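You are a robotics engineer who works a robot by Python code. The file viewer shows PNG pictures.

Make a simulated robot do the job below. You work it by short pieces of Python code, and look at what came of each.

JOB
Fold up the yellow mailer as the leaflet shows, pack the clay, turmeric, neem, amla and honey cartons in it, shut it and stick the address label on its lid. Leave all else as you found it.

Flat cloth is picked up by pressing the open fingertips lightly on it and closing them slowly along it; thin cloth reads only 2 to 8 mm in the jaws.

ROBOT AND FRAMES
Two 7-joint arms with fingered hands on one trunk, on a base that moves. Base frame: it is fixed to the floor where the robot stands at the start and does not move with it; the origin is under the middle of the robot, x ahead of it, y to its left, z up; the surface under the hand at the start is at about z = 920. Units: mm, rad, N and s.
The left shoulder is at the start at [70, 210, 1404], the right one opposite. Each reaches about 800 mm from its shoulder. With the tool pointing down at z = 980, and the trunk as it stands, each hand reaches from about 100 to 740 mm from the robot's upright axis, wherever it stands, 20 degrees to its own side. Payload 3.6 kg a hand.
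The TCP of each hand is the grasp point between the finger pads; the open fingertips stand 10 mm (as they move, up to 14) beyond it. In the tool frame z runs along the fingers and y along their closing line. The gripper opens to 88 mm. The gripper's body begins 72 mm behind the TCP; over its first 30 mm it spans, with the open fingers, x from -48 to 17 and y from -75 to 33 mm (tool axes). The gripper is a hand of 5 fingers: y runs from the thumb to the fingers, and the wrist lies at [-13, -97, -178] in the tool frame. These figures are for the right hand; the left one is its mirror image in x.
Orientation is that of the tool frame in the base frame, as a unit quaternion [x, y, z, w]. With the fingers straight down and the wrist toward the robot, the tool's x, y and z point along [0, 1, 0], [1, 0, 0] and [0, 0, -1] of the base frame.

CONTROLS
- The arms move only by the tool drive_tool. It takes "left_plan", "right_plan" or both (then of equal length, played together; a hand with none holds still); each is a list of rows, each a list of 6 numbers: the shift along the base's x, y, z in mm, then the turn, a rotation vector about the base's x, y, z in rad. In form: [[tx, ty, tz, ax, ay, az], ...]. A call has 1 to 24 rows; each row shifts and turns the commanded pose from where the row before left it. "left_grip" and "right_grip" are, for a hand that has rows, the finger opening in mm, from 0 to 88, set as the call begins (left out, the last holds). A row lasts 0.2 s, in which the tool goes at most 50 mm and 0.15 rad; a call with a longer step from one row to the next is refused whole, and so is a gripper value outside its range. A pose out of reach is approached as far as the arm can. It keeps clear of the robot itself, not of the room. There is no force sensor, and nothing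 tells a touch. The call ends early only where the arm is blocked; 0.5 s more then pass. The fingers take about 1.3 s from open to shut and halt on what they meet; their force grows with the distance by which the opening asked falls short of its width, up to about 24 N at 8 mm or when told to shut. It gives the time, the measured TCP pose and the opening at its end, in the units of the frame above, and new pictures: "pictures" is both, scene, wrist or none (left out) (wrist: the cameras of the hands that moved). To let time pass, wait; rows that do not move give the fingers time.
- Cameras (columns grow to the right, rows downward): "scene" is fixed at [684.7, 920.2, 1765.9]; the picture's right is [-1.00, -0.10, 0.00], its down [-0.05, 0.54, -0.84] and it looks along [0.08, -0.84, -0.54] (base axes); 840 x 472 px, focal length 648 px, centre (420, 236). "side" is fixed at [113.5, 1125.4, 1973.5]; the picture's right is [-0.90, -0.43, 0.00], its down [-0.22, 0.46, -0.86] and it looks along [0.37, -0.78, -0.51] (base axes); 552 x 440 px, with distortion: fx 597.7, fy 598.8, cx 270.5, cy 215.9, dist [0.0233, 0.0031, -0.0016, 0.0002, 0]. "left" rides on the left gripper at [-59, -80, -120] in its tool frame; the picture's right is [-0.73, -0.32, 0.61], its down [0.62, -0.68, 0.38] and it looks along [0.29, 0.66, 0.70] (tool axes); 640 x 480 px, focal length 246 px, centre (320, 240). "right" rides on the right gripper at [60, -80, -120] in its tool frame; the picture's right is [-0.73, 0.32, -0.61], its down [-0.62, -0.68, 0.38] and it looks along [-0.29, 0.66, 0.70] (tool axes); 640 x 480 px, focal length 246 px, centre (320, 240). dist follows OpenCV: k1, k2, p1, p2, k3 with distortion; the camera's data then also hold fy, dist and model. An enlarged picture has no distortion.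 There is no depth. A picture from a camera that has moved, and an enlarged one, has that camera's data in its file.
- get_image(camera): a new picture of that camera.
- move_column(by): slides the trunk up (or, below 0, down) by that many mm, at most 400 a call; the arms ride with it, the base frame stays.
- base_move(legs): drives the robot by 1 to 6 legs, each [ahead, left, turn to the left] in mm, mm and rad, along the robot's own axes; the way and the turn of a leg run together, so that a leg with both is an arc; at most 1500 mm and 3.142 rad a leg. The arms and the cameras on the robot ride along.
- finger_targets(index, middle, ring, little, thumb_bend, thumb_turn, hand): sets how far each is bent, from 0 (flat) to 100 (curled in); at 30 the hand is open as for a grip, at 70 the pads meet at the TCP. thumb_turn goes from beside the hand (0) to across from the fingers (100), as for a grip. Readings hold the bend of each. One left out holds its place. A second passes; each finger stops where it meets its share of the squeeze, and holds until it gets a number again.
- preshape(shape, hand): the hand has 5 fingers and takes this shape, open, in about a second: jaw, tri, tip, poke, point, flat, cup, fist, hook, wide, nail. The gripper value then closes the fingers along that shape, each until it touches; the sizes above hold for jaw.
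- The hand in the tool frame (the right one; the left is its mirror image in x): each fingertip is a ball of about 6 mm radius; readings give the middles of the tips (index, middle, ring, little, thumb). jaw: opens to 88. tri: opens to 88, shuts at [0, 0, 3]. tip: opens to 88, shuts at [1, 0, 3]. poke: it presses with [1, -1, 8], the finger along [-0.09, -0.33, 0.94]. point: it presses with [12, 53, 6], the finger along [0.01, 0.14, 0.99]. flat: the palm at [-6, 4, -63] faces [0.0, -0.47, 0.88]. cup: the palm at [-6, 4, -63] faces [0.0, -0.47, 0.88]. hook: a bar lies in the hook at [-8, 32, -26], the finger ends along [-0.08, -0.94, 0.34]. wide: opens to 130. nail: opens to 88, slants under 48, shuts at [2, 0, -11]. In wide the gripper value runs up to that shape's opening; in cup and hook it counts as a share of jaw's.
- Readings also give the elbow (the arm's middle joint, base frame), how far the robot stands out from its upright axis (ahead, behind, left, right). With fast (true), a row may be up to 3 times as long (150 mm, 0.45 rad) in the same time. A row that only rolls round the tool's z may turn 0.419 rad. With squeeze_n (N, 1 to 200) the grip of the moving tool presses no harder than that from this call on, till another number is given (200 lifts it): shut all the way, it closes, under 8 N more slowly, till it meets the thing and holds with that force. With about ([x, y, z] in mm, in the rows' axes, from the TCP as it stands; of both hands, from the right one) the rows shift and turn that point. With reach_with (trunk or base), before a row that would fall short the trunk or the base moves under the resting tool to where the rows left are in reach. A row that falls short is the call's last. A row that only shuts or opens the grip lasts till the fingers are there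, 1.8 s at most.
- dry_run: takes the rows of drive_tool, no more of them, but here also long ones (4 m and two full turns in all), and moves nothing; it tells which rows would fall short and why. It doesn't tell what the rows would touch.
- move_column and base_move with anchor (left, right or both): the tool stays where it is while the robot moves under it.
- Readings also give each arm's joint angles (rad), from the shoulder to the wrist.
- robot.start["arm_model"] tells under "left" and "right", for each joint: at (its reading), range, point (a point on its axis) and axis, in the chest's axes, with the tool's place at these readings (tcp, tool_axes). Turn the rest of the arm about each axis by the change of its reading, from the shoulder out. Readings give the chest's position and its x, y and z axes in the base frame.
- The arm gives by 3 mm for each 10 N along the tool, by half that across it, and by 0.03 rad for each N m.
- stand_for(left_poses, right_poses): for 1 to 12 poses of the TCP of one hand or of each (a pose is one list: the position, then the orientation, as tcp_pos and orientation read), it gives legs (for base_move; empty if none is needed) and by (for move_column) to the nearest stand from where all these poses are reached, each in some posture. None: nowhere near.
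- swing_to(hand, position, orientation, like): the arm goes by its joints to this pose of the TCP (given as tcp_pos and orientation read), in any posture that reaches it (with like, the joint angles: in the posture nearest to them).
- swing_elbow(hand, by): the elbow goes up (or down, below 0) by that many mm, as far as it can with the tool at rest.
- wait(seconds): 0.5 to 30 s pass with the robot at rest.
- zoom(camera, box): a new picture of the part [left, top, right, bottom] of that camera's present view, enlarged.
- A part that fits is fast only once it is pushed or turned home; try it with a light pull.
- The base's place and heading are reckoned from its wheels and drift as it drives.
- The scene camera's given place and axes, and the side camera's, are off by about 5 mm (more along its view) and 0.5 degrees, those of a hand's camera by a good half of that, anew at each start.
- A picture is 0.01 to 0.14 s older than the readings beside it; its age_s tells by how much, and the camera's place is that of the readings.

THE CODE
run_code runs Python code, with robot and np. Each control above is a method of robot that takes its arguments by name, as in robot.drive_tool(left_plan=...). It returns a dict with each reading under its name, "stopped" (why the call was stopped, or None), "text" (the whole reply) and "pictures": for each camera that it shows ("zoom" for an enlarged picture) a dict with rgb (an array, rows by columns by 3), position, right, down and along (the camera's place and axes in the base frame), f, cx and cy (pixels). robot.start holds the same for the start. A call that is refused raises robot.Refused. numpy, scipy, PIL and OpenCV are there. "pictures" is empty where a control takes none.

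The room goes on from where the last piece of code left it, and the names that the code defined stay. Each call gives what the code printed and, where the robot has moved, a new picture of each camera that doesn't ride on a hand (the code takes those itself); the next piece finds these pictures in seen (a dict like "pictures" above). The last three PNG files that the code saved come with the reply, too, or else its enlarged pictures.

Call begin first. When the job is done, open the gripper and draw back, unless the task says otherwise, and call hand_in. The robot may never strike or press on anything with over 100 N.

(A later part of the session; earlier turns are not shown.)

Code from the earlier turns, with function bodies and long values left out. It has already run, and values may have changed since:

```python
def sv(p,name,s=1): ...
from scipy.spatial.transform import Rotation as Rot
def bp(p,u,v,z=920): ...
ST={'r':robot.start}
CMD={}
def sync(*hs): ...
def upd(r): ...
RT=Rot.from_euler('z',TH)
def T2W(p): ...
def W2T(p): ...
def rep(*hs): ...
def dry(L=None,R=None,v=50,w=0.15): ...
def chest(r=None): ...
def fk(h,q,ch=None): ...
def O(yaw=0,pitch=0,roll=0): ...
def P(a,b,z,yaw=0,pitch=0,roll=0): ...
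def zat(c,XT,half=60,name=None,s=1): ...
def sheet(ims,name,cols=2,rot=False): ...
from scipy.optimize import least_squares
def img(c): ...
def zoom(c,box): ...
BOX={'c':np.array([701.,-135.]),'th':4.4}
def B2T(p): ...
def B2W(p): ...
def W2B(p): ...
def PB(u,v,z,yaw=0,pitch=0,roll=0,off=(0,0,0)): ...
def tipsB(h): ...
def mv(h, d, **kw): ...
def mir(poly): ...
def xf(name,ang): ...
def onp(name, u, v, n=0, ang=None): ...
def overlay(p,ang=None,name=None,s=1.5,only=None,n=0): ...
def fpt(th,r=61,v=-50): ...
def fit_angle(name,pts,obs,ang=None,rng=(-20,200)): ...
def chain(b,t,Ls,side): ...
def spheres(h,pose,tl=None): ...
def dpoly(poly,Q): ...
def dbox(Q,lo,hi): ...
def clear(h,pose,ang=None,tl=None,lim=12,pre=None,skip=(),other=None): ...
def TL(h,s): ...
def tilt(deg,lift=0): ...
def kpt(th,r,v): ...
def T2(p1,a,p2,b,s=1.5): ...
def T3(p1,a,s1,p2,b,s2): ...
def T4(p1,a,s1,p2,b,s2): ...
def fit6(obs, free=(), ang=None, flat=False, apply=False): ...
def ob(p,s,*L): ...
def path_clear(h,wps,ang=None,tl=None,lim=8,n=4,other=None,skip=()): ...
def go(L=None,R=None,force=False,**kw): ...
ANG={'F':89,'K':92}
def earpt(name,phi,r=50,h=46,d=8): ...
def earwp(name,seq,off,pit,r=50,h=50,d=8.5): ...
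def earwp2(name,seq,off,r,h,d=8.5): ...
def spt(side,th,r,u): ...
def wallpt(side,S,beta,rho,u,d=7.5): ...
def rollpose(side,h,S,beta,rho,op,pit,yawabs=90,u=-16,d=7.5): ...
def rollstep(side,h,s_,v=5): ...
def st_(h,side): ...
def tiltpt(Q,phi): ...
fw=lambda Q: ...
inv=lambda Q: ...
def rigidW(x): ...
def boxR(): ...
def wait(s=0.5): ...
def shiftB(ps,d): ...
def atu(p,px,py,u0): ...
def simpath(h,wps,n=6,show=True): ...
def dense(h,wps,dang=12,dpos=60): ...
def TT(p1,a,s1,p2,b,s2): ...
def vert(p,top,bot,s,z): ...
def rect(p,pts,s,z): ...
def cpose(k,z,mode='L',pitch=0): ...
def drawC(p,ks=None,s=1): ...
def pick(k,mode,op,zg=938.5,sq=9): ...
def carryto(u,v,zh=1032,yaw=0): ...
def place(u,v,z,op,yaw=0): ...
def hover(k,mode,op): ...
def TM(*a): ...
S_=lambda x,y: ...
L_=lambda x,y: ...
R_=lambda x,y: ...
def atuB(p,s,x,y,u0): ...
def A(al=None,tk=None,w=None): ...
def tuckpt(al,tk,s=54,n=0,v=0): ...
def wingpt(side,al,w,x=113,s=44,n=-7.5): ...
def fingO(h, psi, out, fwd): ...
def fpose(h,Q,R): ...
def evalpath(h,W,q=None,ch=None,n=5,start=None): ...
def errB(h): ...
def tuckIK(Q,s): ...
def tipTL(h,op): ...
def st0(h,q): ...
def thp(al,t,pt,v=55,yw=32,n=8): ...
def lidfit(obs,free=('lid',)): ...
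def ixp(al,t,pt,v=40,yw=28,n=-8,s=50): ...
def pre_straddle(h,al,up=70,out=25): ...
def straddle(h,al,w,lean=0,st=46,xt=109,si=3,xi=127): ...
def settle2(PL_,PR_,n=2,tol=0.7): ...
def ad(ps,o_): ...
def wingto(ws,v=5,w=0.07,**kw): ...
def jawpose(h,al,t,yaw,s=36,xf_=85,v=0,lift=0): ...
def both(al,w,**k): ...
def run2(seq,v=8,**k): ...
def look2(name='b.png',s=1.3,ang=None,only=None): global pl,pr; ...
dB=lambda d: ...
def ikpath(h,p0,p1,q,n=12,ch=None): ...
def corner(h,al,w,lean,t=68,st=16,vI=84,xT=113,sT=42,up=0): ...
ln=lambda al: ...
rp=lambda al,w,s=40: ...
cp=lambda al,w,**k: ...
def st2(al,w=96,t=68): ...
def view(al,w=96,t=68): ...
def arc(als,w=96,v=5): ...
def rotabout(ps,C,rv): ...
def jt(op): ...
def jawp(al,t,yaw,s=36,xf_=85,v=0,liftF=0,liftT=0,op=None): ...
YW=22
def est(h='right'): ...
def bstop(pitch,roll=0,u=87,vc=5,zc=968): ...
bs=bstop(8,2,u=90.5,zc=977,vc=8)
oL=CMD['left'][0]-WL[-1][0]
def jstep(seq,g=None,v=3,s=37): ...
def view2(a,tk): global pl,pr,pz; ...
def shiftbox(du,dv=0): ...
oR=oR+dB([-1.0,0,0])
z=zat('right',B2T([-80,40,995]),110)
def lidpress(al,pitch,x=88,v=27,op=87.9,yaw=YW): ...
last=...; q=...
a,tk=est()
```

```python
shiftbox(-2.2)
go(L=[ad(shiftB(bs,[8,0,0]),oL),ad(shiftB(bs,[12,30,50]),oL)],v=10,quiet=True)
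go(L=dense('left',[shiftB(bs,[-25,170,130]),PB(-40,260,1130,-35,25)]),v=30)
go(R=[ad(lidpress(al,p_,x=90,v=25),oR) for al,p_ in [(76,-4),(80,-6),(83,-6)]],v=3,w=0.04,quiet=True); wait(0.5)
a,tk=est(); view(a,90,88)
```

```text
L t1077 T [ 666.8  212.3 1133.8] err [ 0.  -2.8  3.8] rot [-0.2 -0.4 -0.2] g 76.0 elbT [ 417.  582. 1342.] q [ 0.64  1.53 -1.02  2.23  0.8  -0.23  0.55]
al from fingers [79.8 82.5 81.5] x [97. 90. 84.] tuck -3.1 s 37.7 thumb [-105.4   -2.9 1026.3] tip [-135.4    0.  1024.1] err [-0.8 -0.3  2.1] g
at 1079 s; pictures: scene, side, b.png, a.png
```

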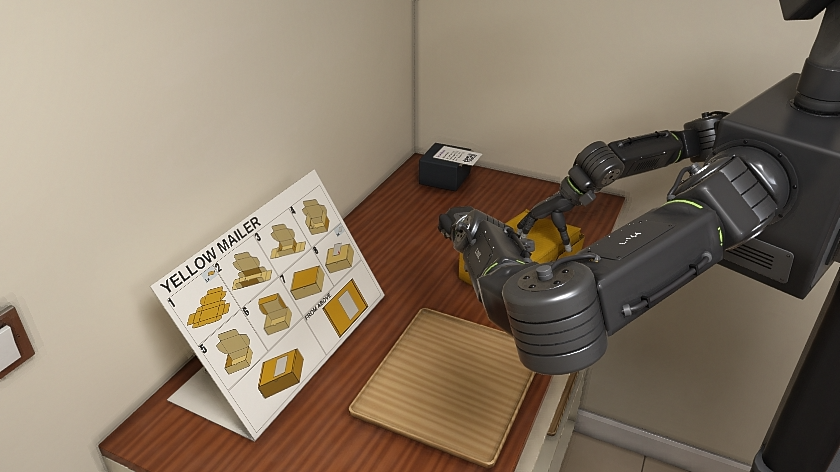

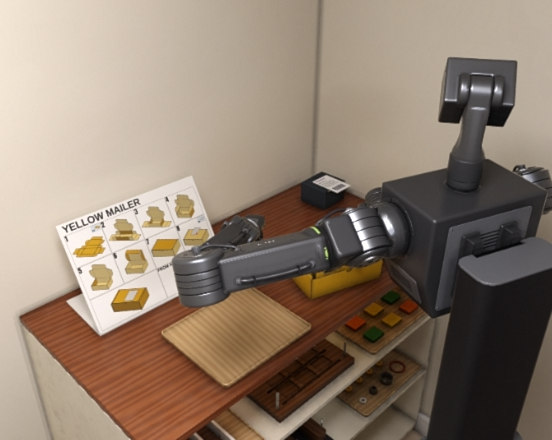

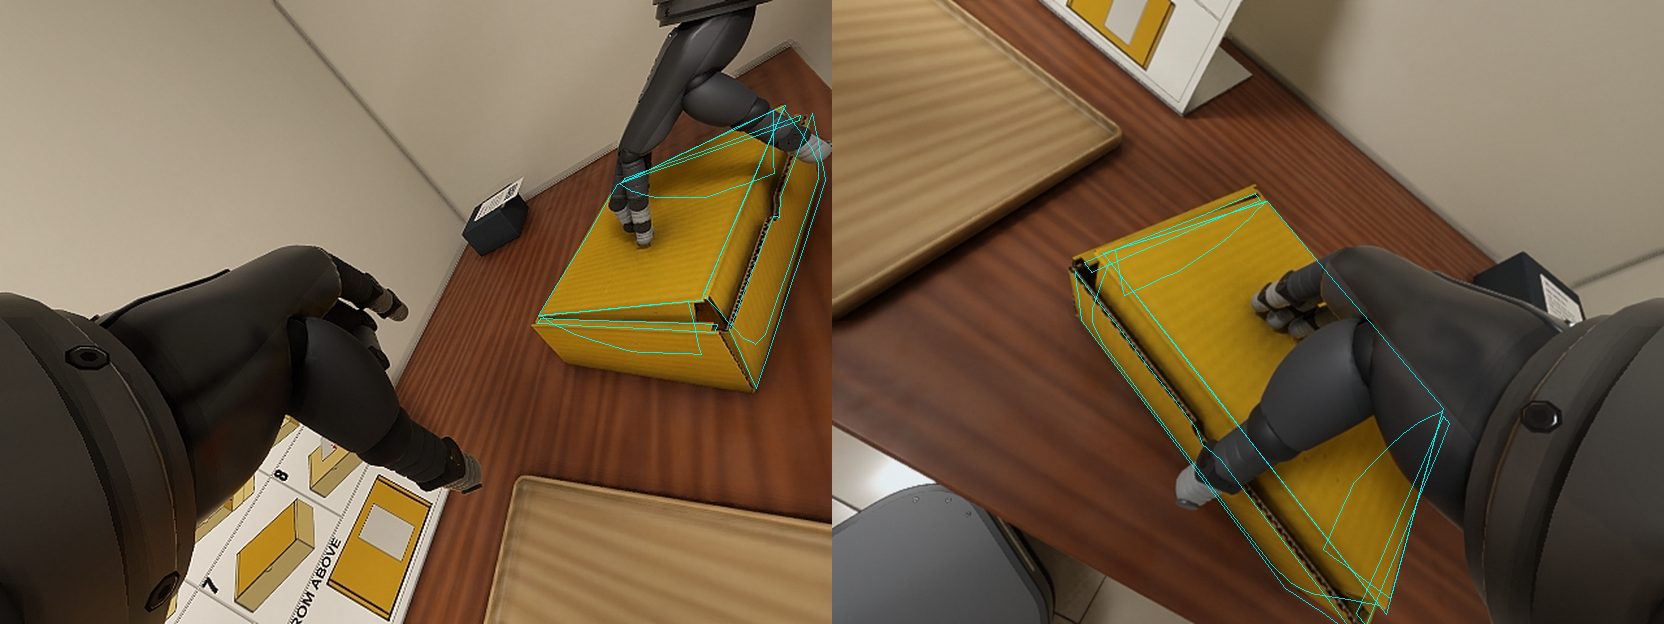

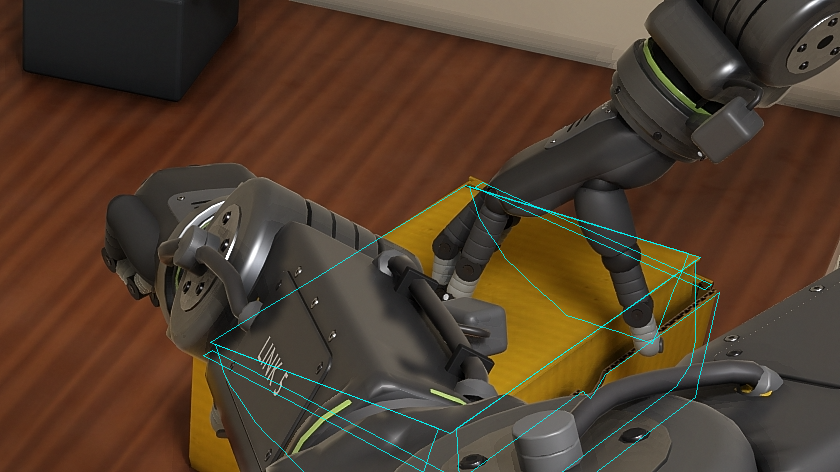

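```python
go(R=[ad(lidpress(al,-6,x=90,v=25),oR) for al in (86,89,91.5)],v=3,w=0.04,quiet=True); wait(0.5)
a,tk=est()
z=zat('left',B2T([-20,60,985]),110); sv(z,'a.png',1.3)
overlay(z,A(90,85,90),name='c.png',s=1.3,only=['lid','TL','TR','F','SL'])
pr=img('right'); sv(pr,'b.png',1.5)
```

```text
al from fingers [89.  91.3 90.9] x [94. 89. 82.] tuck -24.5 s 40.7 thumb [-105.4   -3.4 1011.8] tip [-132.4    0.  1015. ] err [ 1.1 -1.2  1.2] g
at 1081 s; pictures: scene, side, a.png, c.png, b.png
```

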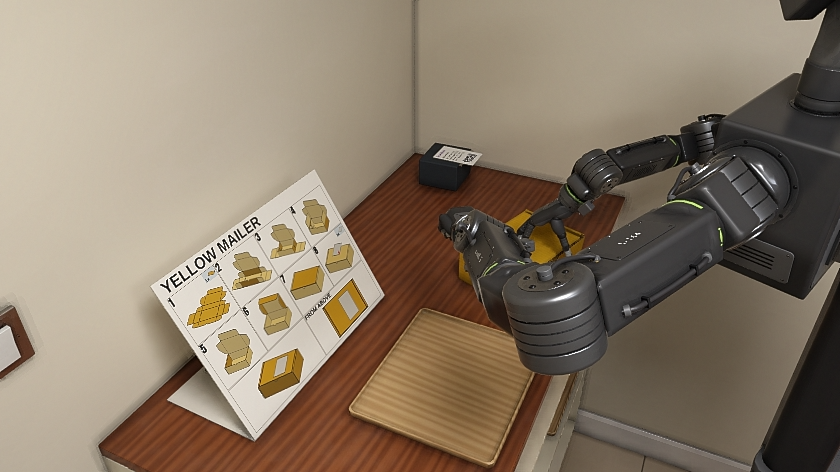

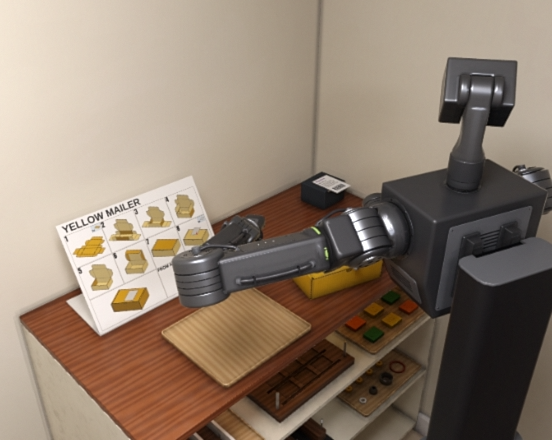

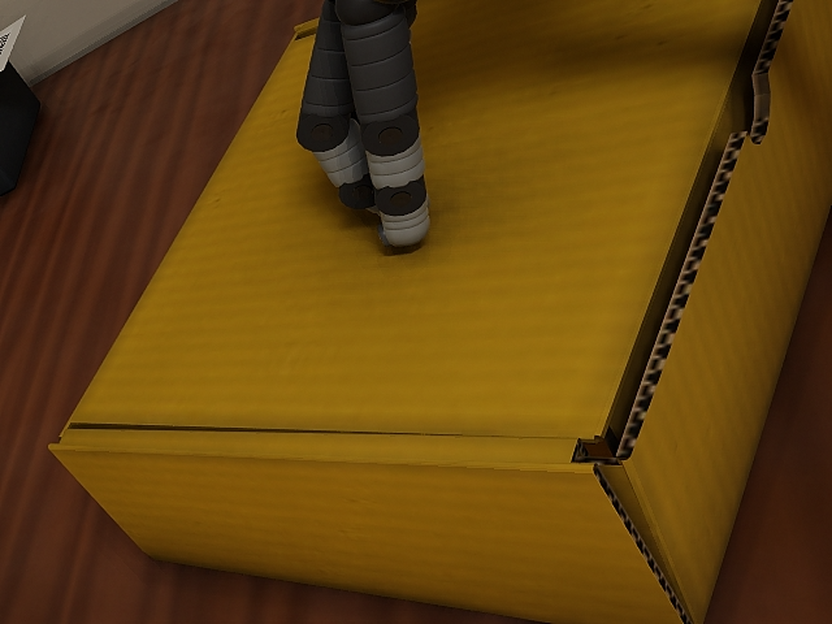

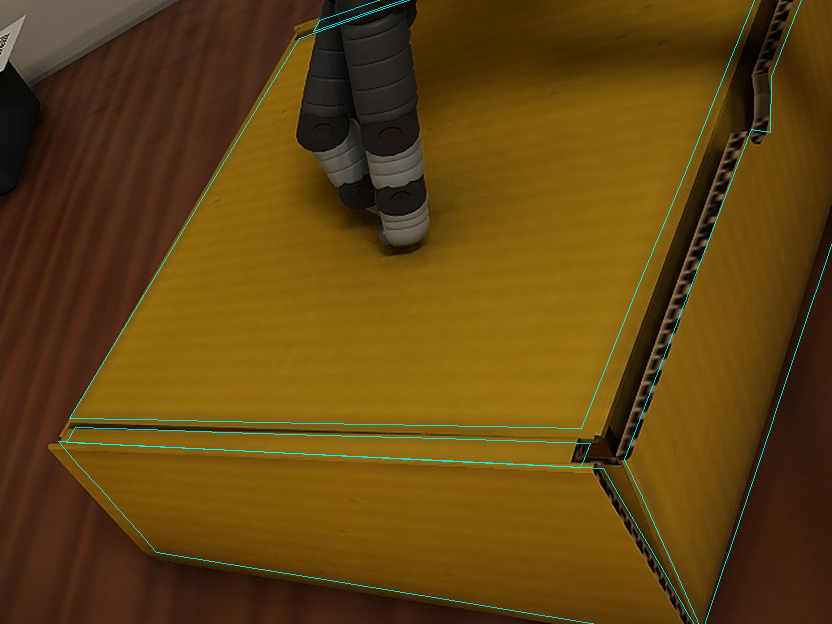

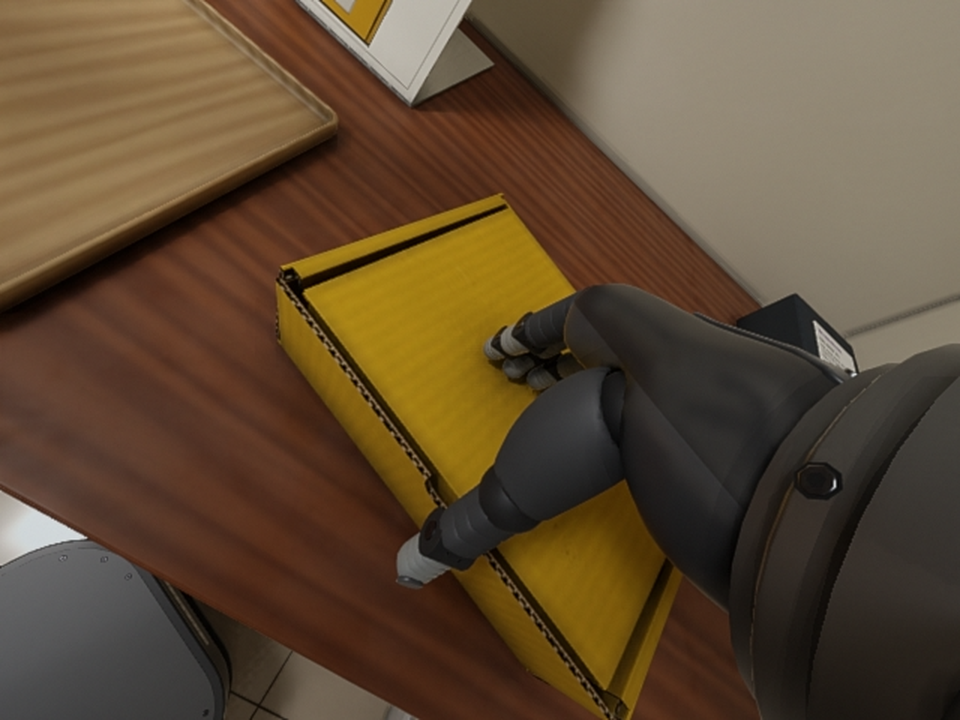

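```python
mv('right',[0,0,12],v=2,quiet=True); mv('right',[0,0,50],v=15)
z1=zat('left',B2T([-20,60,985]),110)
wait(10)
z2=zat('left',B2T([-20,60,985]),110); sheet([z1,z2],'a.png')
pr=img('right'); sv(pr,'b.png',1.5)
```

```text
R t1084 T [ 568.1  -10.  1069.8] err [-1.6 -0.6  2. ] rot [-0.2  0.  -0.1] g 87.7 elbT [ 338. -302. 1249.] q [ 1.15  0.53 -1.46  2.03  0.76 -1.28  1.16]
at 1094 s; pictures: scene, side, a.png, b.png
```

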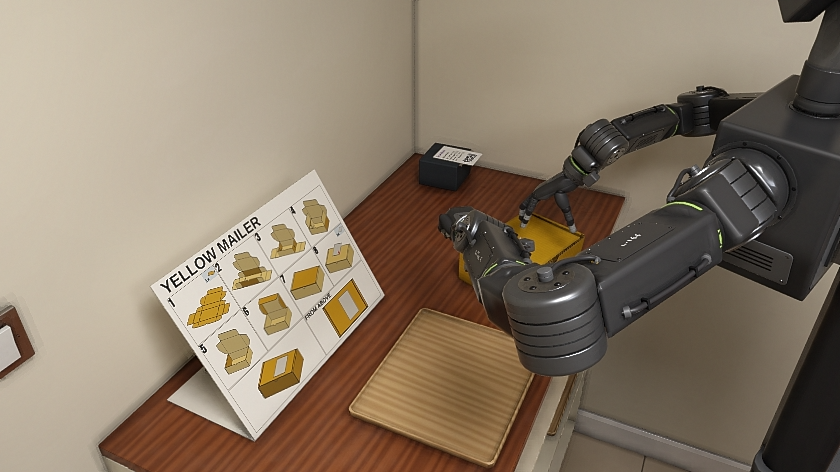

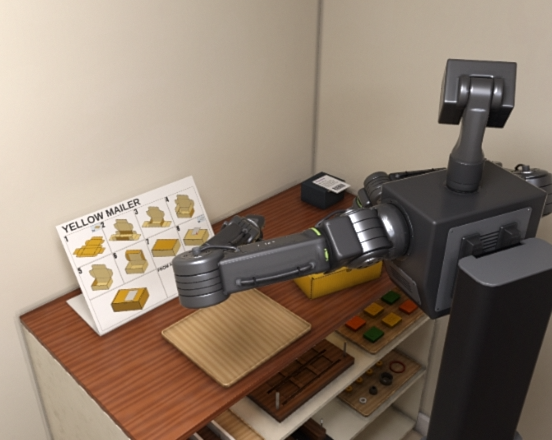

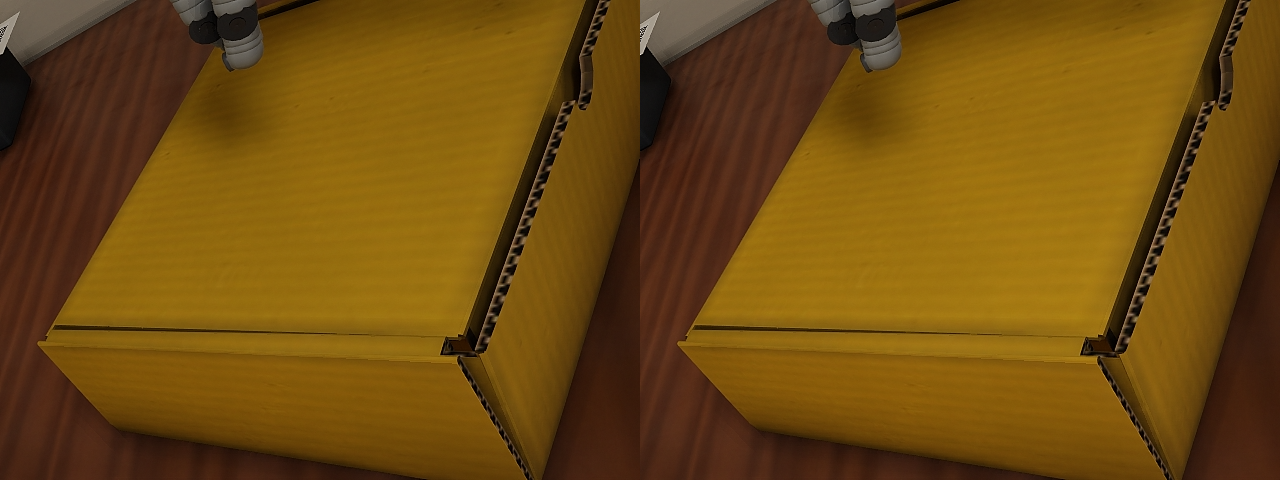

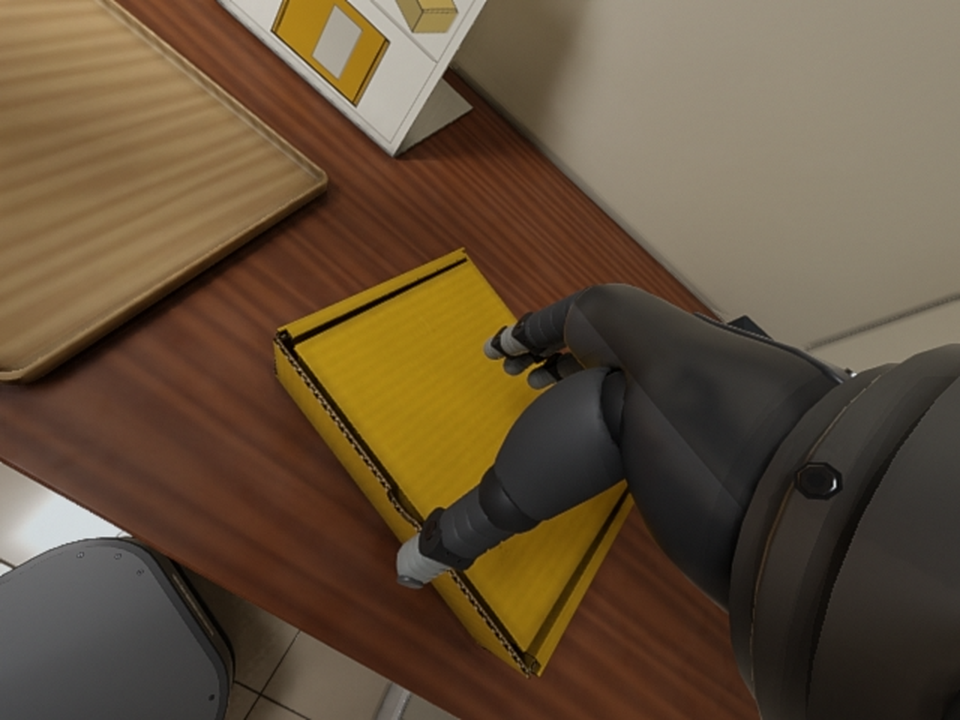

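```python
ANG.update(lid=91.5,tuck=85,wL=90,wR=90)
z=zoom('scene',[215,225,395,415]); sv(z,'a.png',1.6)
z2=zoom('scene',[305,235,385,345]); sv(z2,'b.png',1.6)
z3=zat('scene',[915,-375,985],50); sv(z3,'c.png',1.3)
```

```text
at 1094 s; pictures: a.png, b.png, c.png
```

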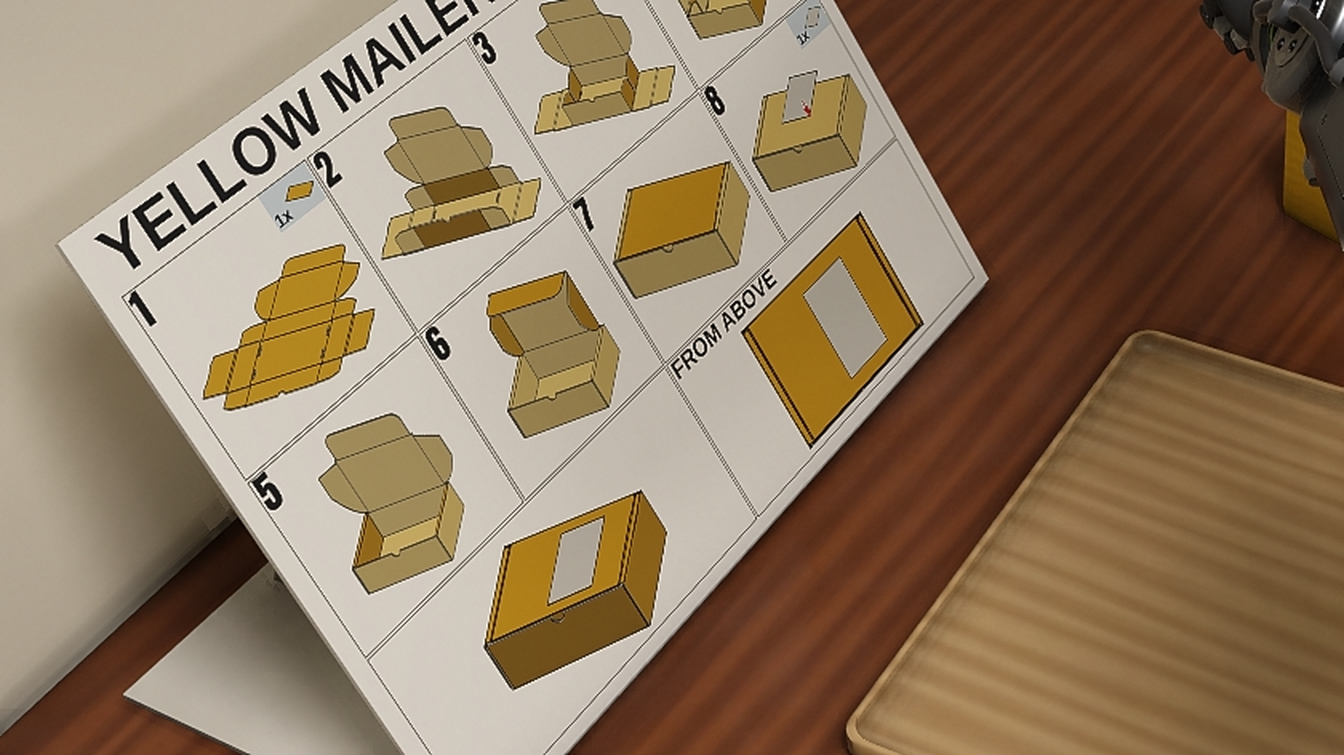

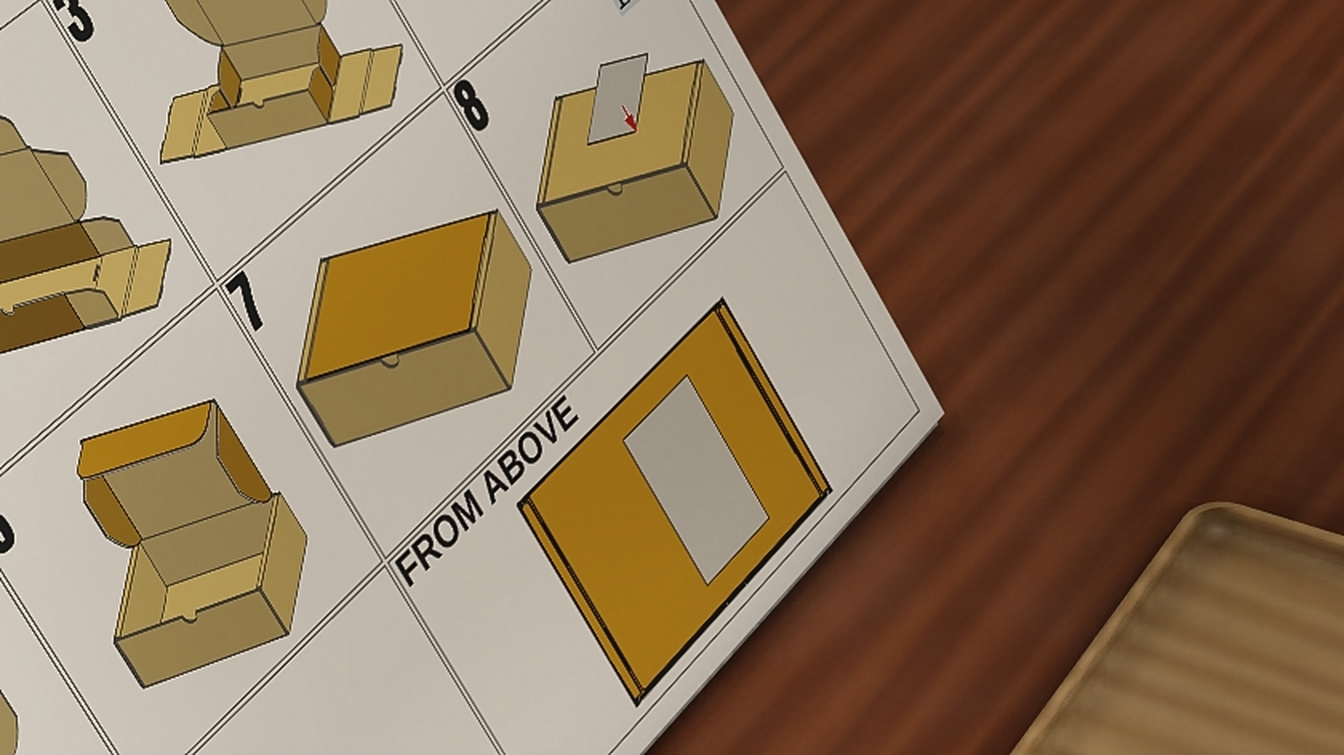

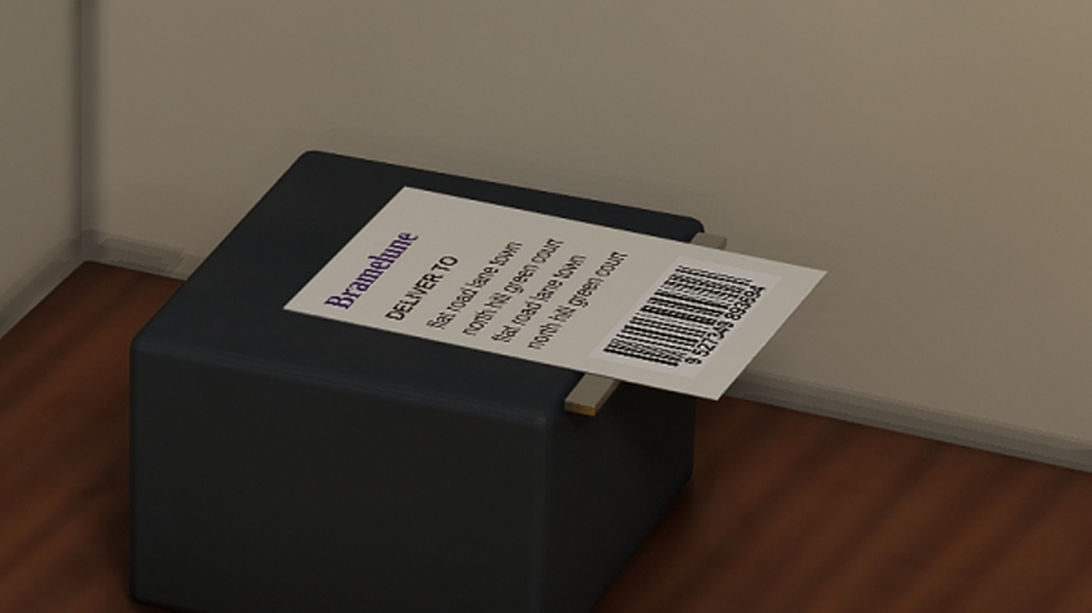

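```python
import cv2
Hh=cv2.getPerspectiveTransform(np.float32([(518,503),(723,297),(832,491),(636,707)]),np.float32([(79,120),(79,-120),(-79,-120),(-79,120)]))
Lc=cv2.perspectiveTransform(np.float32([[(623,440),(688,376),(770,517),(708,586)]]),Hh)[0]; print(Lc.round(1),Lc.mean(0))
print(rect(z3,[(284,308),(405,187),(828,271),(719,400)],1.3,991)); print([W2T(bp(z3,x/1.3,y/1.3,991)).round(1) for x,y in [(284,308),(405,187),(828,271),(719,400)]])
print(ST['r']['text'])
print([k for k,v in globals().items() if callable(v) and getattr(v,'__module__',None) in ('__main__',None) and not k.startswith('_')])
```

```text
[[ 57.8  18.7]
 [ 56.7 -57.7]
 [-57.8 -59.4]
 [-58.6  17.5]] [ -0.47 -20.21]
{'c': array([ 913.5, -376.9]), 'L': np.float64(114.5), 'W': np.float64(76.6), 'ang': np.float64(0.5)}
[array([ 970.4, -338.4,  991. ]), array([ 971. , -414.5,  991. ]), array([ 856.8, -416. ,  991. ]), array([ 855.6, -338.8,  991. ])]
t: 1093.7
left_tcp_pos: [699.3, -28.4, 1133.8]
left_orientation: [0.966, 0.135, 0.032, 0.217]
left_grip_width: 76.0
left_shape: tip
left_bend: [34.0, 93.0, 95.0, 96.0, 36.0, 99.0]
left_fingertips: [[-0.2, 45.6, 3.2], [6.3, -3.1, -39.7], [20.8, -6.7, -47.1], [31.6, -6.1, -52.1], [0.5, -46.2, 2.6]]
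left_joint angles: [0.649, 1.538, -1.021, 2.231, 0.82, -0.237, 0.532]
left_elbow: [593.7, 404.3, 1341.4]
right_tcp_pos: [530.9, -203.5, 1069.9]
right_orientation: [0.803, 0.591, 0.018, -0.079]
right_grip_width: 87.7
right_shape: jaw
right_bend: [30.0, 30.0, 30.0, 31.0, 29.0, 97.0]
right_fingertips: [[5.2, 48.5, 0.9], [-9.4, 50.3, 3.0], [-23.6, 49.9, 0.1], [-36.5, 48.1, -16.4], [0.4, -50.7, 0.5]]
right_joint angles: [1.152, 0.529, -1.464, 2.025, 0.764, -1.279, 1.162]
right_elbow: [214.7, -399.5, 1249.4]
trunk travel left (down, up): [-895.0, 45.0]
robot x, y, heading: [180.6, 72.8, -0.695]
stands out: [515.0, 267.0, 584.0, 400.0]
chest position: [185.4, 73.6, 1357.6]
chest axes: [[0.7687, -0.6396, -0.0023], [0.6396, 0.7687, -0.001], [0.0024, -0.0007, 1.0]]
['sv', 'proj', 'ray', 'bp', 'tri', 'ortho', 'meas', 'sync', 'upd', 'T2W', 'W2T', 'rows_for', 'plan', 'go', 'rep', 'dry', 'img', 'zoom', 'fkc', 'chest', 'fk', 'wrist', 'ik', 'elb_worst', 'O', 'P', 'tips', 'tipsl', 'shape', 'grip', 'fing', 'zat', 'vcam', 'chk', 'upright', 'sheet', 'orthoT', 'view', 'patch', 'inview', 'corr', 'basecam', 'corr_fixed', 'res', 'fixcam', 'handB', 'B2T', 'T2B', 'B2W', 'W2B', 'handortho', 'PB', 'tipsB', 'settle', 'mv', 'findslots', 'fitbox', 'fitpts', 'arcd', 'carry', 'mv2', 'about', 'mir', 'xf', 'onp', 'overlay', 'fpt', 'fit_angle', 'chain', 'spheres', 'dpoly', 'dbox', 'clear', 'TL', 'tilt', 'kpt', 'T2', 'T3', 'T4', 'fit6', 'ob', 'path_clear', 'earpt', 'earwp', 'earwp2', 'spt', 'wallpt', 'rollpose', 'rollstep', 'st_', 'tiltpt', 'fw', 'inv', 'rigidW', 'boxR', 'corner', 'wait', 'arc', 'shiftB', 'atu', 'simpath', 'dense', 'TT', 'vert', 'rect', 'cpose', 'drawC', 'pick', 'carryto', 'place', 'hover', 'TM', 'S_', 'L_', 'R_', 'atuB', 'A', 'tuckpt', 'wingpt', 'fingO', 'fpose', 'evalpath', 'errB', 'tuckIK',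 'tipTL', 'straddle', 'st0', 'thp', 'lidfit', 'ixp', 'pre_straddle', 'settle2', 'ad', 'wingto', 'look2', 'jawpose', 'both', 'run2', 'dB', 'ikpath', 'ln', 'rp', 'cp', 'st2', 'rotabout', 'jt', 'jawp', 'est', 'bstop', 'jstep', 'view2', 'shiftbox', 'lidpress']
at 1094 s; pictures: none, as the robot has not moved
```

```python
pr=img('right')
for zb in (250,330,400):
    print(zb,[W2T(bp(pr,x/1.5,y/1.5,zb)).round(0)[:2].tolist() for x,y in [(0,575),(60,541),(125,537),(175,565),(230,660),(225,715)]])
```

```text
250 [[284.0, 317.0], [351.0, 294.0], [396.0, 223.0], [397.0, 125.0], [321.0, -60.0], [259.0, -107.0]]
330 [[302.0, 293.0], [364.0, 272.0], [405.0, 207.0], [406.0, 117.0], [336.0, -52.0], [279.0, -95.0]]
400 [[318.0, 272.0], [375.0, 252.0], [413.0, 193.0], [413.0, 110.0], [350.0, -45.0], [297.0, -85.0]]
at 1094 s; pictures: none, as the robot has not moved
```

```python
def chw(a,b,hd,z):
    c=T2W([a,b,z]); C=(RT*Rot.from_euler('z',hd,degrees=True)).as_matrix(); return c,C
print(W2T(chest()[0]))
pick_=P(871,-377.3,994,-90); place_=PB(-42.5,-19.5,1003,-90)
for a,b,hd,z in [(145,0,20,1357),(145,-40,20,1300),(145,-40,20,1250),(145,-80,20,1300),(145,-60,25,1300)]:
    ch=chw(a,b,hd,z); print(a,b,hd,z,'shR',W2T(ch[0]+ch[1]@[67,-212,0]).round(0))
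    q=np.array(ST['r']['right_joint angles']); p0=fk('right',q,ch); last=(p0[0],Rot.from_matrix(p0[1]))
    for nm,ps in [('over',P(750,-250,1080,-60)),('pre',P(871,-377,1050,-90)),('pick',pick_),('mid',P(750,-200,1060,-100)),('place',place_)]:
        q,e,pts=ikpath('right',last,ps,q,15,ch); last=ps
        print('   ',nm,'e%.0f'%e,q.round(2),'elT',W2T(pts[3]).round(0),'wr',W2T(pts[5]).round(0))
```

```text
[ 149.05  132.57 1357.6 ]
145 0 20 1357 shR [ 280. -176. 1357.]
    over e0 [ 1.96  1.06 -2.43  1.77  1.08 -1.38  2.21] elT [ 519. -361. 1402.] wr [ 691. -172. 1258.]
    pre e2 [ 1.38  0.59 -2.22  0.19  1.62 -1.28  1.66] elT [ 575. -228. 1291.] wr [ 856. -280. 1228.]
    pick e17 [ 1.39  0.62 -2.54  0.39  1.85 -1.12  1.83] elT [ 571. -243. 1289.] wr [ 839. -278. 1176.]
    mid e20 [ 1.87  0.68 -2.54  1.42  1.67 -1.38  2.69] elT [ 571. -259. 1408.] wr [ 751. -111. 1231.]
    place e77 [ 1.76  0.28 -2.54  1.48  2.11 -1.38  2.97] elT [ 583. -135. 1392.] wr [ 667.   46. 1177.]
145 -40 20 1300 shR [ 280. -216. 1300.]
    over e10 [ 2.15  0.93 -2.53  1.78  1.27 -1.39  2.22] elT [ 527. -373. 1390.] wr [ 696. -175. 1255.]
    pre e0 [ 1.68  0.67 -2.42  0.62  1.64 -1.37  1.87] elT [ 577. -292. 1307.] wr [ 858. -280. 1228.]
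    pick e0 [ 1.49  0.6  -2.38  0.42  1.69 -1.3   1.83] elT [ 579. -271. 1259.] wr [ 858. -280. 1172.]
    mid e54 [ 1.97  0.66 -2.52  1.49  1.72 -1.38  2.73] elT [ 566. -293. 1379.] wr [ 742. -122. 1221.]
    place e73 [ 1.92  0.21 -2.52  1.56  2.23 -1.39  2.98] elT [ 571. -157. 1384.] wr [ 652.   41. 1186.]
145 -40 20 1250 shR [ 280. -216. 1250.]
    over e28 [ 2.26  0.92 -2.53  1.76  1.34 -1.39  2.11] elT [ 517. -376. 1359.] wr [ 704. -180. 1250.]
    pre e7 [ 1.84  0.69 -2.53  0.71  1.69 -1.39  1.86] elT [ 571. -301. 1293.] wr [ 855. -283. 1225.]
    pick e0 [ 1.68  0.65 -2.52  0.6   1.73 -1.34  1.87] elT [ 578. -287. 1256.] wr [ 858. -280. 1172.]
    mid e77 [ 2.08  0.68 -2.53  1.54  1.74 -1.38  2.71] elT [ 555. -303. 1353.] wr [ 739. -124. 1211.]
    place e69 [ 2.1   0.21 -2.53  1.69  2.3  -1.38  2.98] elT [ 553. -165. 1384.] wr [ 635.   40. 1192.]
145 -80 20 1300 shR [ 280. -256. 1300.]
    over e12 [ 2.11  0.81 -2.49  1.76  1.33 -1.38  2.28] elT [ 542. -381. 1397.] wr [ 696. -176. 1255.]
    pre e0 [ 1.71  0.61 -2.48  0.66  1.69 -1.39  1.95] elT [ 581. -314. 1314.] wr [ 858. -280. 1228.]
    pick e0 [ 1.53  0.55 -2.45  0.5   1.73 -1.32  1.92] elT [ 583. -296. 1269.] wr [ 858. -280. 1172.]
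    mid e49 [ 1.99  0.54 -2.54  1.48  1.81 -1.37  2.77] elT [ 571. -299. 1389.] wr [ 736. -121. 1226.]
    place e66 [ 1.93  0.07 -2.54  1.49  2.33 -1.37  2.98] elT [ 559. -157. 1387.] wr [ 641.   41. 1188.]
145 -60 25 1300 shR [ 295. -224. 1300.]
    over e34 [ 2.13  1.05 -2.5   1.79  1.22 -1.39  2.21] elT [ 543. -388. 1372.] wr [ 709. -182. 1246.]
    pre e0 [ 1.78  0.82 -2.47  0.81  1.59 -1.38  1.99] elT [ 585. -318. 1325.] wr [ 858. -280. 1228.]
    pick e0 [ 1.61  0.77 -2.44  0.69  1.63 -1.29  1.99] elT [ 590. -303. 1287.] wr [ 858. -280. 1172.]
    mid e76 [ 1.95  0.78 -2.48  1.53  1.66 -1.37  2.77] elT [ 581. -311. 1364.] wr [ 748. -127. 1209.]
    place e95 [ 1.87  0.28 -2.48  1.48  2.22 -1.39  2.98] elT [ 588. -157. 1368.] wr [ 671.   53. 1181.]
at 1094 s; pictures: none, as the robot has not moved
```

```python
for a,b,hd,z in [(150,-30,-50,1330),(160,-60,-50,1300),(160,-30,-65,1330),(160,-60,-65,1357),(160,-60,-65,1300),(160,-90,-55,1330),(160,-90,-45,1300)]:
    ch=chw(a,b,hd,z); print(a,b,hd,z,'shL',W2T(ch[0]+ch[1]@[67,212,0]).round(0),'shR',W2T(ch[0]+ch[1]@[67,-212,0]).round(0))
    q=np.array(ST['r']['left_joint angles']); p0=fk('left',q,ch); last=(p0[0],Rot.from_matrix(p0[1]))
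    for nm,ps in [('over',P(750,-250,1080,-80)),('pre',P(871,-377,1040,-90)),('pick',pick_),('mid',P(750,-200,1040,-100)),('place',place_)]:
        q,e,pts=ikpath('left',last,ps,q,15,ch); last=ps
        print('   ',nm,'e%.0f'%e,q.round(2),'elT',W2T(pts[3]).round(0),'wr',W2T(pts[5]).round(0))
```

```text
150 -30 -50 1330 shL [ 355.   55. 1330.] shR [  31. -218. 1330.]
    over e0 [ 0.98  1.13 -1.02  1.66  1.38 -0.95 -0.09] elT [ 647.  123. 1257.] wr [ 746. -152. 1258.]
    pre e33 [ 1.31  0.5  -1.27  0.43  1.82 -0.96 -0.97] elT [ 627.  -78. 1266.] wr [ 850. -261. 1221.]
    pick e41 [ 1.41  0.47 -2.09  0.43  2.69 -0.76 -1.15] elT [ 625.  -83. 1270.] wr [ 841. -257. 1179.]
    mid e0 [ 1.97  1.11 -2.5   1.56  2.45 -0.55 -1.07] elT [ 656.  113. 1366.] wr [ 779. -107. 1218.]
    place e0 [ 1.99  1.95 -2.47  2.29  1.58 -0.8  -0.8 ] elT [ 528.  303. 1269.] wr [ 617.   39. 1181.]
160 -60 -50 1300 shL [ 365.   25. 1300.] shR [  41. -248. 1300.]
    over e0 [ 0.96  1.25 -0.96  1.78  1.43 -0.99 -0.06] elT [ 652.  125. 1245.] wr [ 746. -152. 1258.]
    pre e7 [ 1.4   0.37 -0.95  0.08  1.59 -1.14 -1.17] elT [ 622. -143. 1267.] wr [ 877. -278. 1218.]
    pick e15 [ 1.33  0.54 -1.52  0.43  2.11 -0.93 -1.05] elT [ 641.  -97. 1236.] wr [ 868. -272. 1174.]
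    mid e0 [ 1.39  1.37 -1.62  1.69  1.95 -0.83 -0.76] elT [ 648.  147. 1282.] wr [ 779. -107. 1218.]
    place e0 [ 1.24  1.96 -1.82  2.37  1.81 -0.61 -0.95] elT [ 535.  282. 1322.] wr [ 617.   39. 1181.]
160 -30 -65 1330 shL [ 380.   -1. 1330.] shR [  -4. -180. 1330.]
    over e0 [ 0.68  1.65 -0.96  1.87  1.55 -0.64 -0.02] elT [ 665.  117. 1340.] wr [ 746. -152. 1258.]
    pre e0 [ 1.09  0.87 -0.86  0.64  1.62 -1.07 -0.9 ] elT [ 664.  -88. 1247.] wr [ 883. -280. 1218.]
    pick e0 [ 1.07  0.77 -0.84  0.44  1.66 -1.02 -1.06] elT [ 651. -113. 1234.] wr [ 883. -280. 1172.]
    mid e0 [ 0.4   1.72 -0.9   1.76  2.23 -0.57 -0.97] elT [ 662.  122. 1358.] wr [ 779. -107. 1218.]
    place e0 [ 0.77  2.11 -1.8   2.36  2.5  -0.2  -1.67] elT [ 591.  205. 1420.] wr [ 617.   39. 1181.]
160 -60 -65 1357 shL [ 380.  -31. 1357.] shR [  -4. -210. 1357.]
    over e0 [ 0.58  1.72 -1.01  1.89  1.62 -0.48 -0.09] elT [ 660.   98. 1383.] wr [ 746. -152. 1258.]
    pre e0 [ 0.97  0.96 -0.87  0.75  1.71 -1.01 -0.92] elT [ 669.  -86. 1262.] wr [ 883. -280. 1218.]
    pick e0 [ 0.95  0.85 -0.85  0.56  1.74 -0.97 -1.07] elT [ 657. -110. 1245.] wr [ 883. -280. 1172.]
    mid e0 [ 0.33  1.76 -0.98  1.75  2.46 -0.48 -1.22] elT [ 660.   94. 1394.] wr [ 779. -107. 1218.]
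    place e0 [ 0.86  2.1  -1.99  2.28  2.75 -0.22 -2.03] elT [ 588.  184. 1433.] wr [ 617.   39. 1181.]
160 -60 -65 1300 shL [ 380.  -31. 1300.] shR [  -4. -210. 1300.]
    over e0 [ 0.65  1.79 -0.94  1.94  1.71 -0.61 -0.11] elT [ 651.  110. 1346.] wr [ 746. -152. 1258.]
    pre e0 [ 1.01  1.01 -0.8   0.87  1.62 -1.11 -0.8 ] elT [ 676.  -74. 1222.] wr [ 884. -280. 1218.]
    pick e0 [ 0.95  0.96 -0.8   0.78  1.64 -1.04 -0.89] elT [ 669.  -84. 1205.] wr [ 884. -280. 1172.]
    mid e0 [ 0.46  1.86 -0.99  1.82  2.4  -0.58 -1.1 ] elT [ 647.  110. 1364.] wr [ 779. -107. 1218.]
    place e0 [ 0.83  2.29 -1.83  2.39  2.53 -0.35 -1.73] elT [ 549.  200. 1415.] wr [ 617.   39. 1181.]
160 -90 -55 1330 shL [ 372.  -23. 1330.] shR [  25. -266. 1330.]
    over e0 [ 0.77  1.51 -0.96  1.87  1.54 -0.76 -0.11] elT [ 646.  118. 1310.] wr [ 746. -152. 1258.]
    pre e0 [ 1.13  0.76 -0.92  0.68  1.62 -1.09 -0.92] elT [ 660.  -93. 1244.] wr [ 883. -280. 1218.]
    pick e0 [ 1.1   0.68 -0.9   0.51  1.65 -1.04 -1.06] elT [ 649. -115. 1230.] wr [ 883. -280. 1172.]
    mid e0 [ 0.51  1.57 -0.87  1.74  2.03 -0.74 -0.91] elT [ 640.  130. 1319.] wr [ 779. -107. 1218.]
    place e0 [ 0.69  2.05 -1.67  2.32  2.47 -0.3  -1.7 ] elT [ 563.  203. 1417.] wr [ 617.   39. 1181.]
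160 -90 -45 1300 shL [ 357.   13. 1300.] shR [  57. -287. 1300.]
    over e0 [ 0.99  1.19 -0.98  1.77  1.45 -1.01 -0.11] elT [ 640.  120. 1239.] wr [ 746. -152. 1258.]
    pre e6 [ 1.34  0.4  -0.99  0.31  1.6  -1.14 -1.06] elT [ 630. -122. 1250.] wr [ 877. -277. 1218.]
    pick e13 [ 1.33  0.42 -1.45  0.31  2.07 -0.99 -1.13] elT [ 628. -119. 1234.] wr [ 869. -274. 1174.]
    mid e0 [ 1.34  1.31 -1.55  1.67  1.94 -0.87 -0.8 ] elT [ 636.  142. 1275.] wr [ 779. -107. 1218.]
    place e0 [ 1.17  1.91 -1.75  2.34  1.89 -0.63 -1.04] elT [ 519.  274. 1324.] wr [ 617.   39. 1181.]
at 1094 s; pictures: none, as the robot has not moved
```

```python
def RB(x,y,z,yaw=0,pitch=0,roll=0):   # pose in the robot's own frame
    X,Y,H=ST['r']['robot x, y, heading']; Rz=Rot.from_euler('z',H)
    return (np.array([X,Y,0])+Rz.apply([x,y,z]),Rz*RT.inv()*O(yaw,pitch,roll))
WR=[RB(420,-120,1100,10,10),RB(300,-300,1060,0,10),RB(200,-320,920,0,0)]
simpath('right',WR); dry(R=dense('right',WR,25,120))
for w in WR: print(W2T(w[0]).round(0))
```

```text
e0.0 [ 1.08  0.97 -1.49  2.47  0.34 -1.38  1.38] [ 225. -369. 1268.] [ 373. -116. 1258.]
e51.2 [ 1.54  1.88 -2.36  2.47 -0.05 -0.61  1.41] [ -29. -342. 1341.] [ 209. -263. 1190.]
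e51.2 [ 1.09  1.56 -2.54  2.32 -0.7  -0.9   2.07] [  45. -377. 1328.] [ 129. -218. 1098.]
right hand would fall short: row 3, 4, 5, 6 (row 3: joint 4 at its end (1 is at the shoulder); short by 87.0 mm and 0.07 rad; another posture of the arm reaches the last pose; with reach_with the robot looks for a place from which the rows are in reach)
right fingertips at the last pose, as now bent (base frame): [[169.0, -329.0, 919.0], [161.0, -340.0, 918.0], [153.0, -351.0, 921.0], [142.0, -359.0, 937.0], [89.0, -268.0, 920.0]]
[ 499. -125. 1100.]
[ 325. -254. 1060.]
[ 224. -239.  920.]
at 1094 s; pictures: scene, side
```

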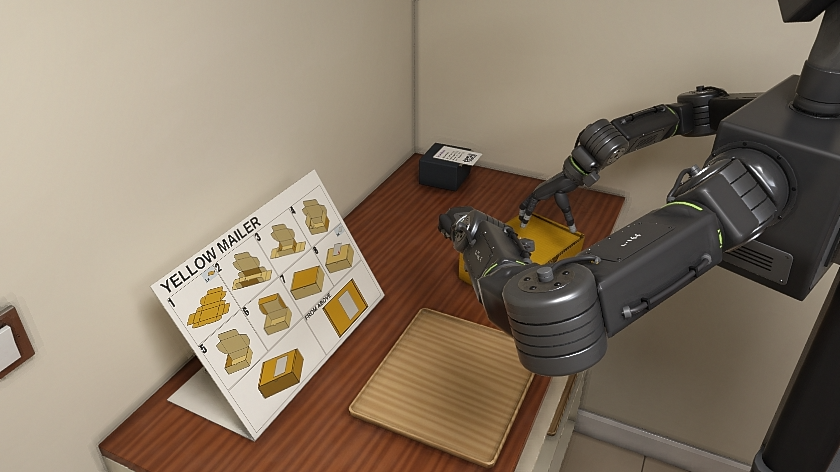

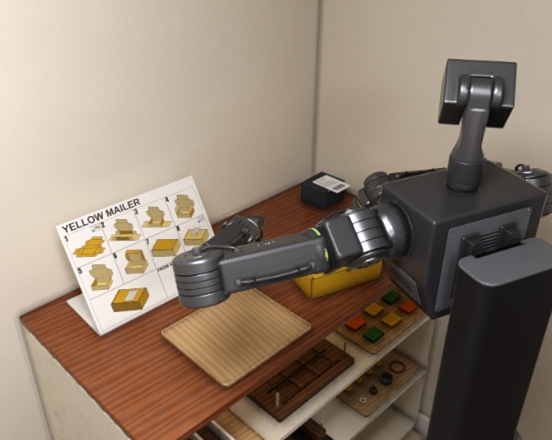

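```python
WR=[P(500,-120,1065,0,10,10),P(390,-170,1030,-10,5,5),P(330,-180,900,-20,0,0),RB(250,-260,760,0,-10)]
simpath('right',WR); dry(R=dense('right',WR,25,120))
path_clear('right',WR,lim=40)
for w in WR: print(W2T(w[0]).round(0))
```

```text
e0.0 [ 0.94  1.1  -1.45  2.36  0.37 -0.9   1.25] [ 180. -377. 1265.] [ 375. -163. 1218.]
e21.0 [ 1.18  1.36 -2.    2.48  0.04 -0.89  1.57] [ 117. -390. 1313.] [ 287. -191. 1183.]
e21.0 [ 0.94  1.14 -2.2   2.27 -0.31 -1.16  1.97] [ 155. -377. 1256.] [ 235. -159. 1078.]
e21.0 [ 0.75  0.91 -2.22  1.75 -0.32 -0.86  2.18] [ 184. -345. 1196.] [ 227. -189.  952.]
right hand would fall short: row 4 (row 4: joint 4 at its end (1 is at the shoulder); short by 41.0 mm and 0.07 rad; another posture of the arm reaches the last pose; with reach_with the robot looks for a place from which the rows are in reach)
right fingertips at the last pose, as now bent (base frame): [[245.0, -314.0, 751.0], [237.0, -325.0, 750.0], [229.0, -337.0, 753.0], [221.0, -347.0, 769.0], [167.0, -255.0, 769.0]]
0  | e0.0 q[ 0.95  1.1  -1.46  2.36  0.37 -0.9   1.25] elb[ 181. -377. 1266.] wr[ 375. -163. 1219.]
1  | e42.4 q[ 1.18  1.34 -2.    2.39  0.06 -0.8   1.56] elb[ 123. -390. 1311.] wr[ 300. -205. 1170.]
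2  | e0.0 q[ 0.55  1.2  -1.76  2.27 -0.31 -1.1   1.79] elb[ 111. -369. 1240.] wr[ 235. -159. 1078.]
3  | e0.0 q[ 0.38  1.   -1.71  1.75 -0.3  -0.78  1.86] elb[ 122. -338. 1181.] wr[ 227. -189.  952.]
[ 500. -120. 1065.]
[ 390. -170. 1030.]
[ 330. -180.  900.]
[ 292. -199.  760.]
at 1094 s; pictures: scene, side
```

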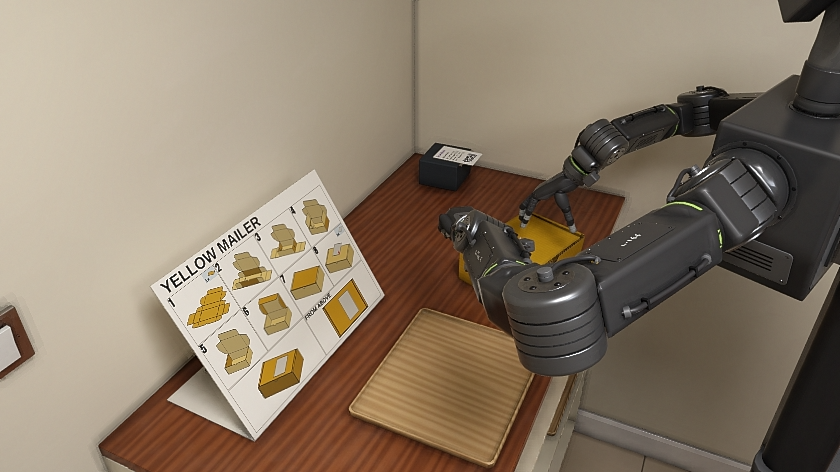

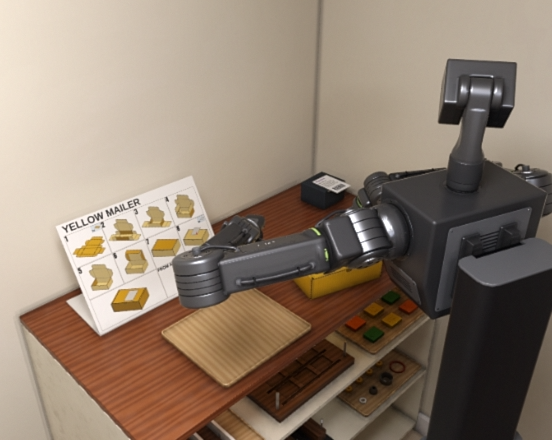

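```python
r=upd(robot.base_move(legs=[[0,0,float(np.radians(-46))]])); print(r['stopped'],r['robot x, y, heading'],r['stands out']); sync(); rep()
print(W2T(chest()[0]).round(0))
WR=[RB(430,-120,1000,10,0,5),RB(340,-200,880,5,-5,0),RB(240,-260,760,0,-10)]
simpath('right',WR); dry(R=dense('right',WR,25,120))
for w in WR: print(W2T(w[0]).round(0))
```

```text
None [178.8, 73.4, -1.477] [515.0, 267.0, 584.0, 400.0]
L t1096 T [ 573.  -175.7 1132.7] err [0. 0. 0.] rot [0. 0. 0.] g 76.0 elbT [ 658.  260. 1343.] q [ 0.65  1.54 -1.02  2.23  0.82 -0.24  0.53]
R t1096 T [ 347.2 -265.4 1069.5] err [0. 0. 0.] rot [0. 0. 0.] g 87.7 elbT [ -22. -310. 1248.] q [ 1.15  0.53 -1.46  2.02  0.76 -1.28  1.16]
[ 149.  131. 1359.]
e0.0 [ 0.93  0.93 -1.52  2.18  0.38 -1.1   1.34] [-145. -268. 1238.] [ 140. -247. 1176.]
e0.0 [ 0.64  1.05 -1.65  2.09  0.02 -0.98  1.53] [-193. -221. 1217.] [  56. -199. 1066.]
e0.0 [ 0.34  1.01 -1.69  1.75 -0.32 -0.78  1.87] [-205. -178. 1183.] [ -28. -145.  952.]
every row is in reach
right fingertips at the last pose, as now bent (base frame): [[-50.0, -237.0, 749.0], [-64.0, -239.0, 748.0], [-78.0, -242.0, 751.0], [-91.0, -243.0, 767.0], [-64.0, -140.0, 767.0]]
[ 219. -310. 1000.]
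[ 108. -263.  880.]
[  11. -198.  760.]
at 1096 s; pictures: scene, side
```

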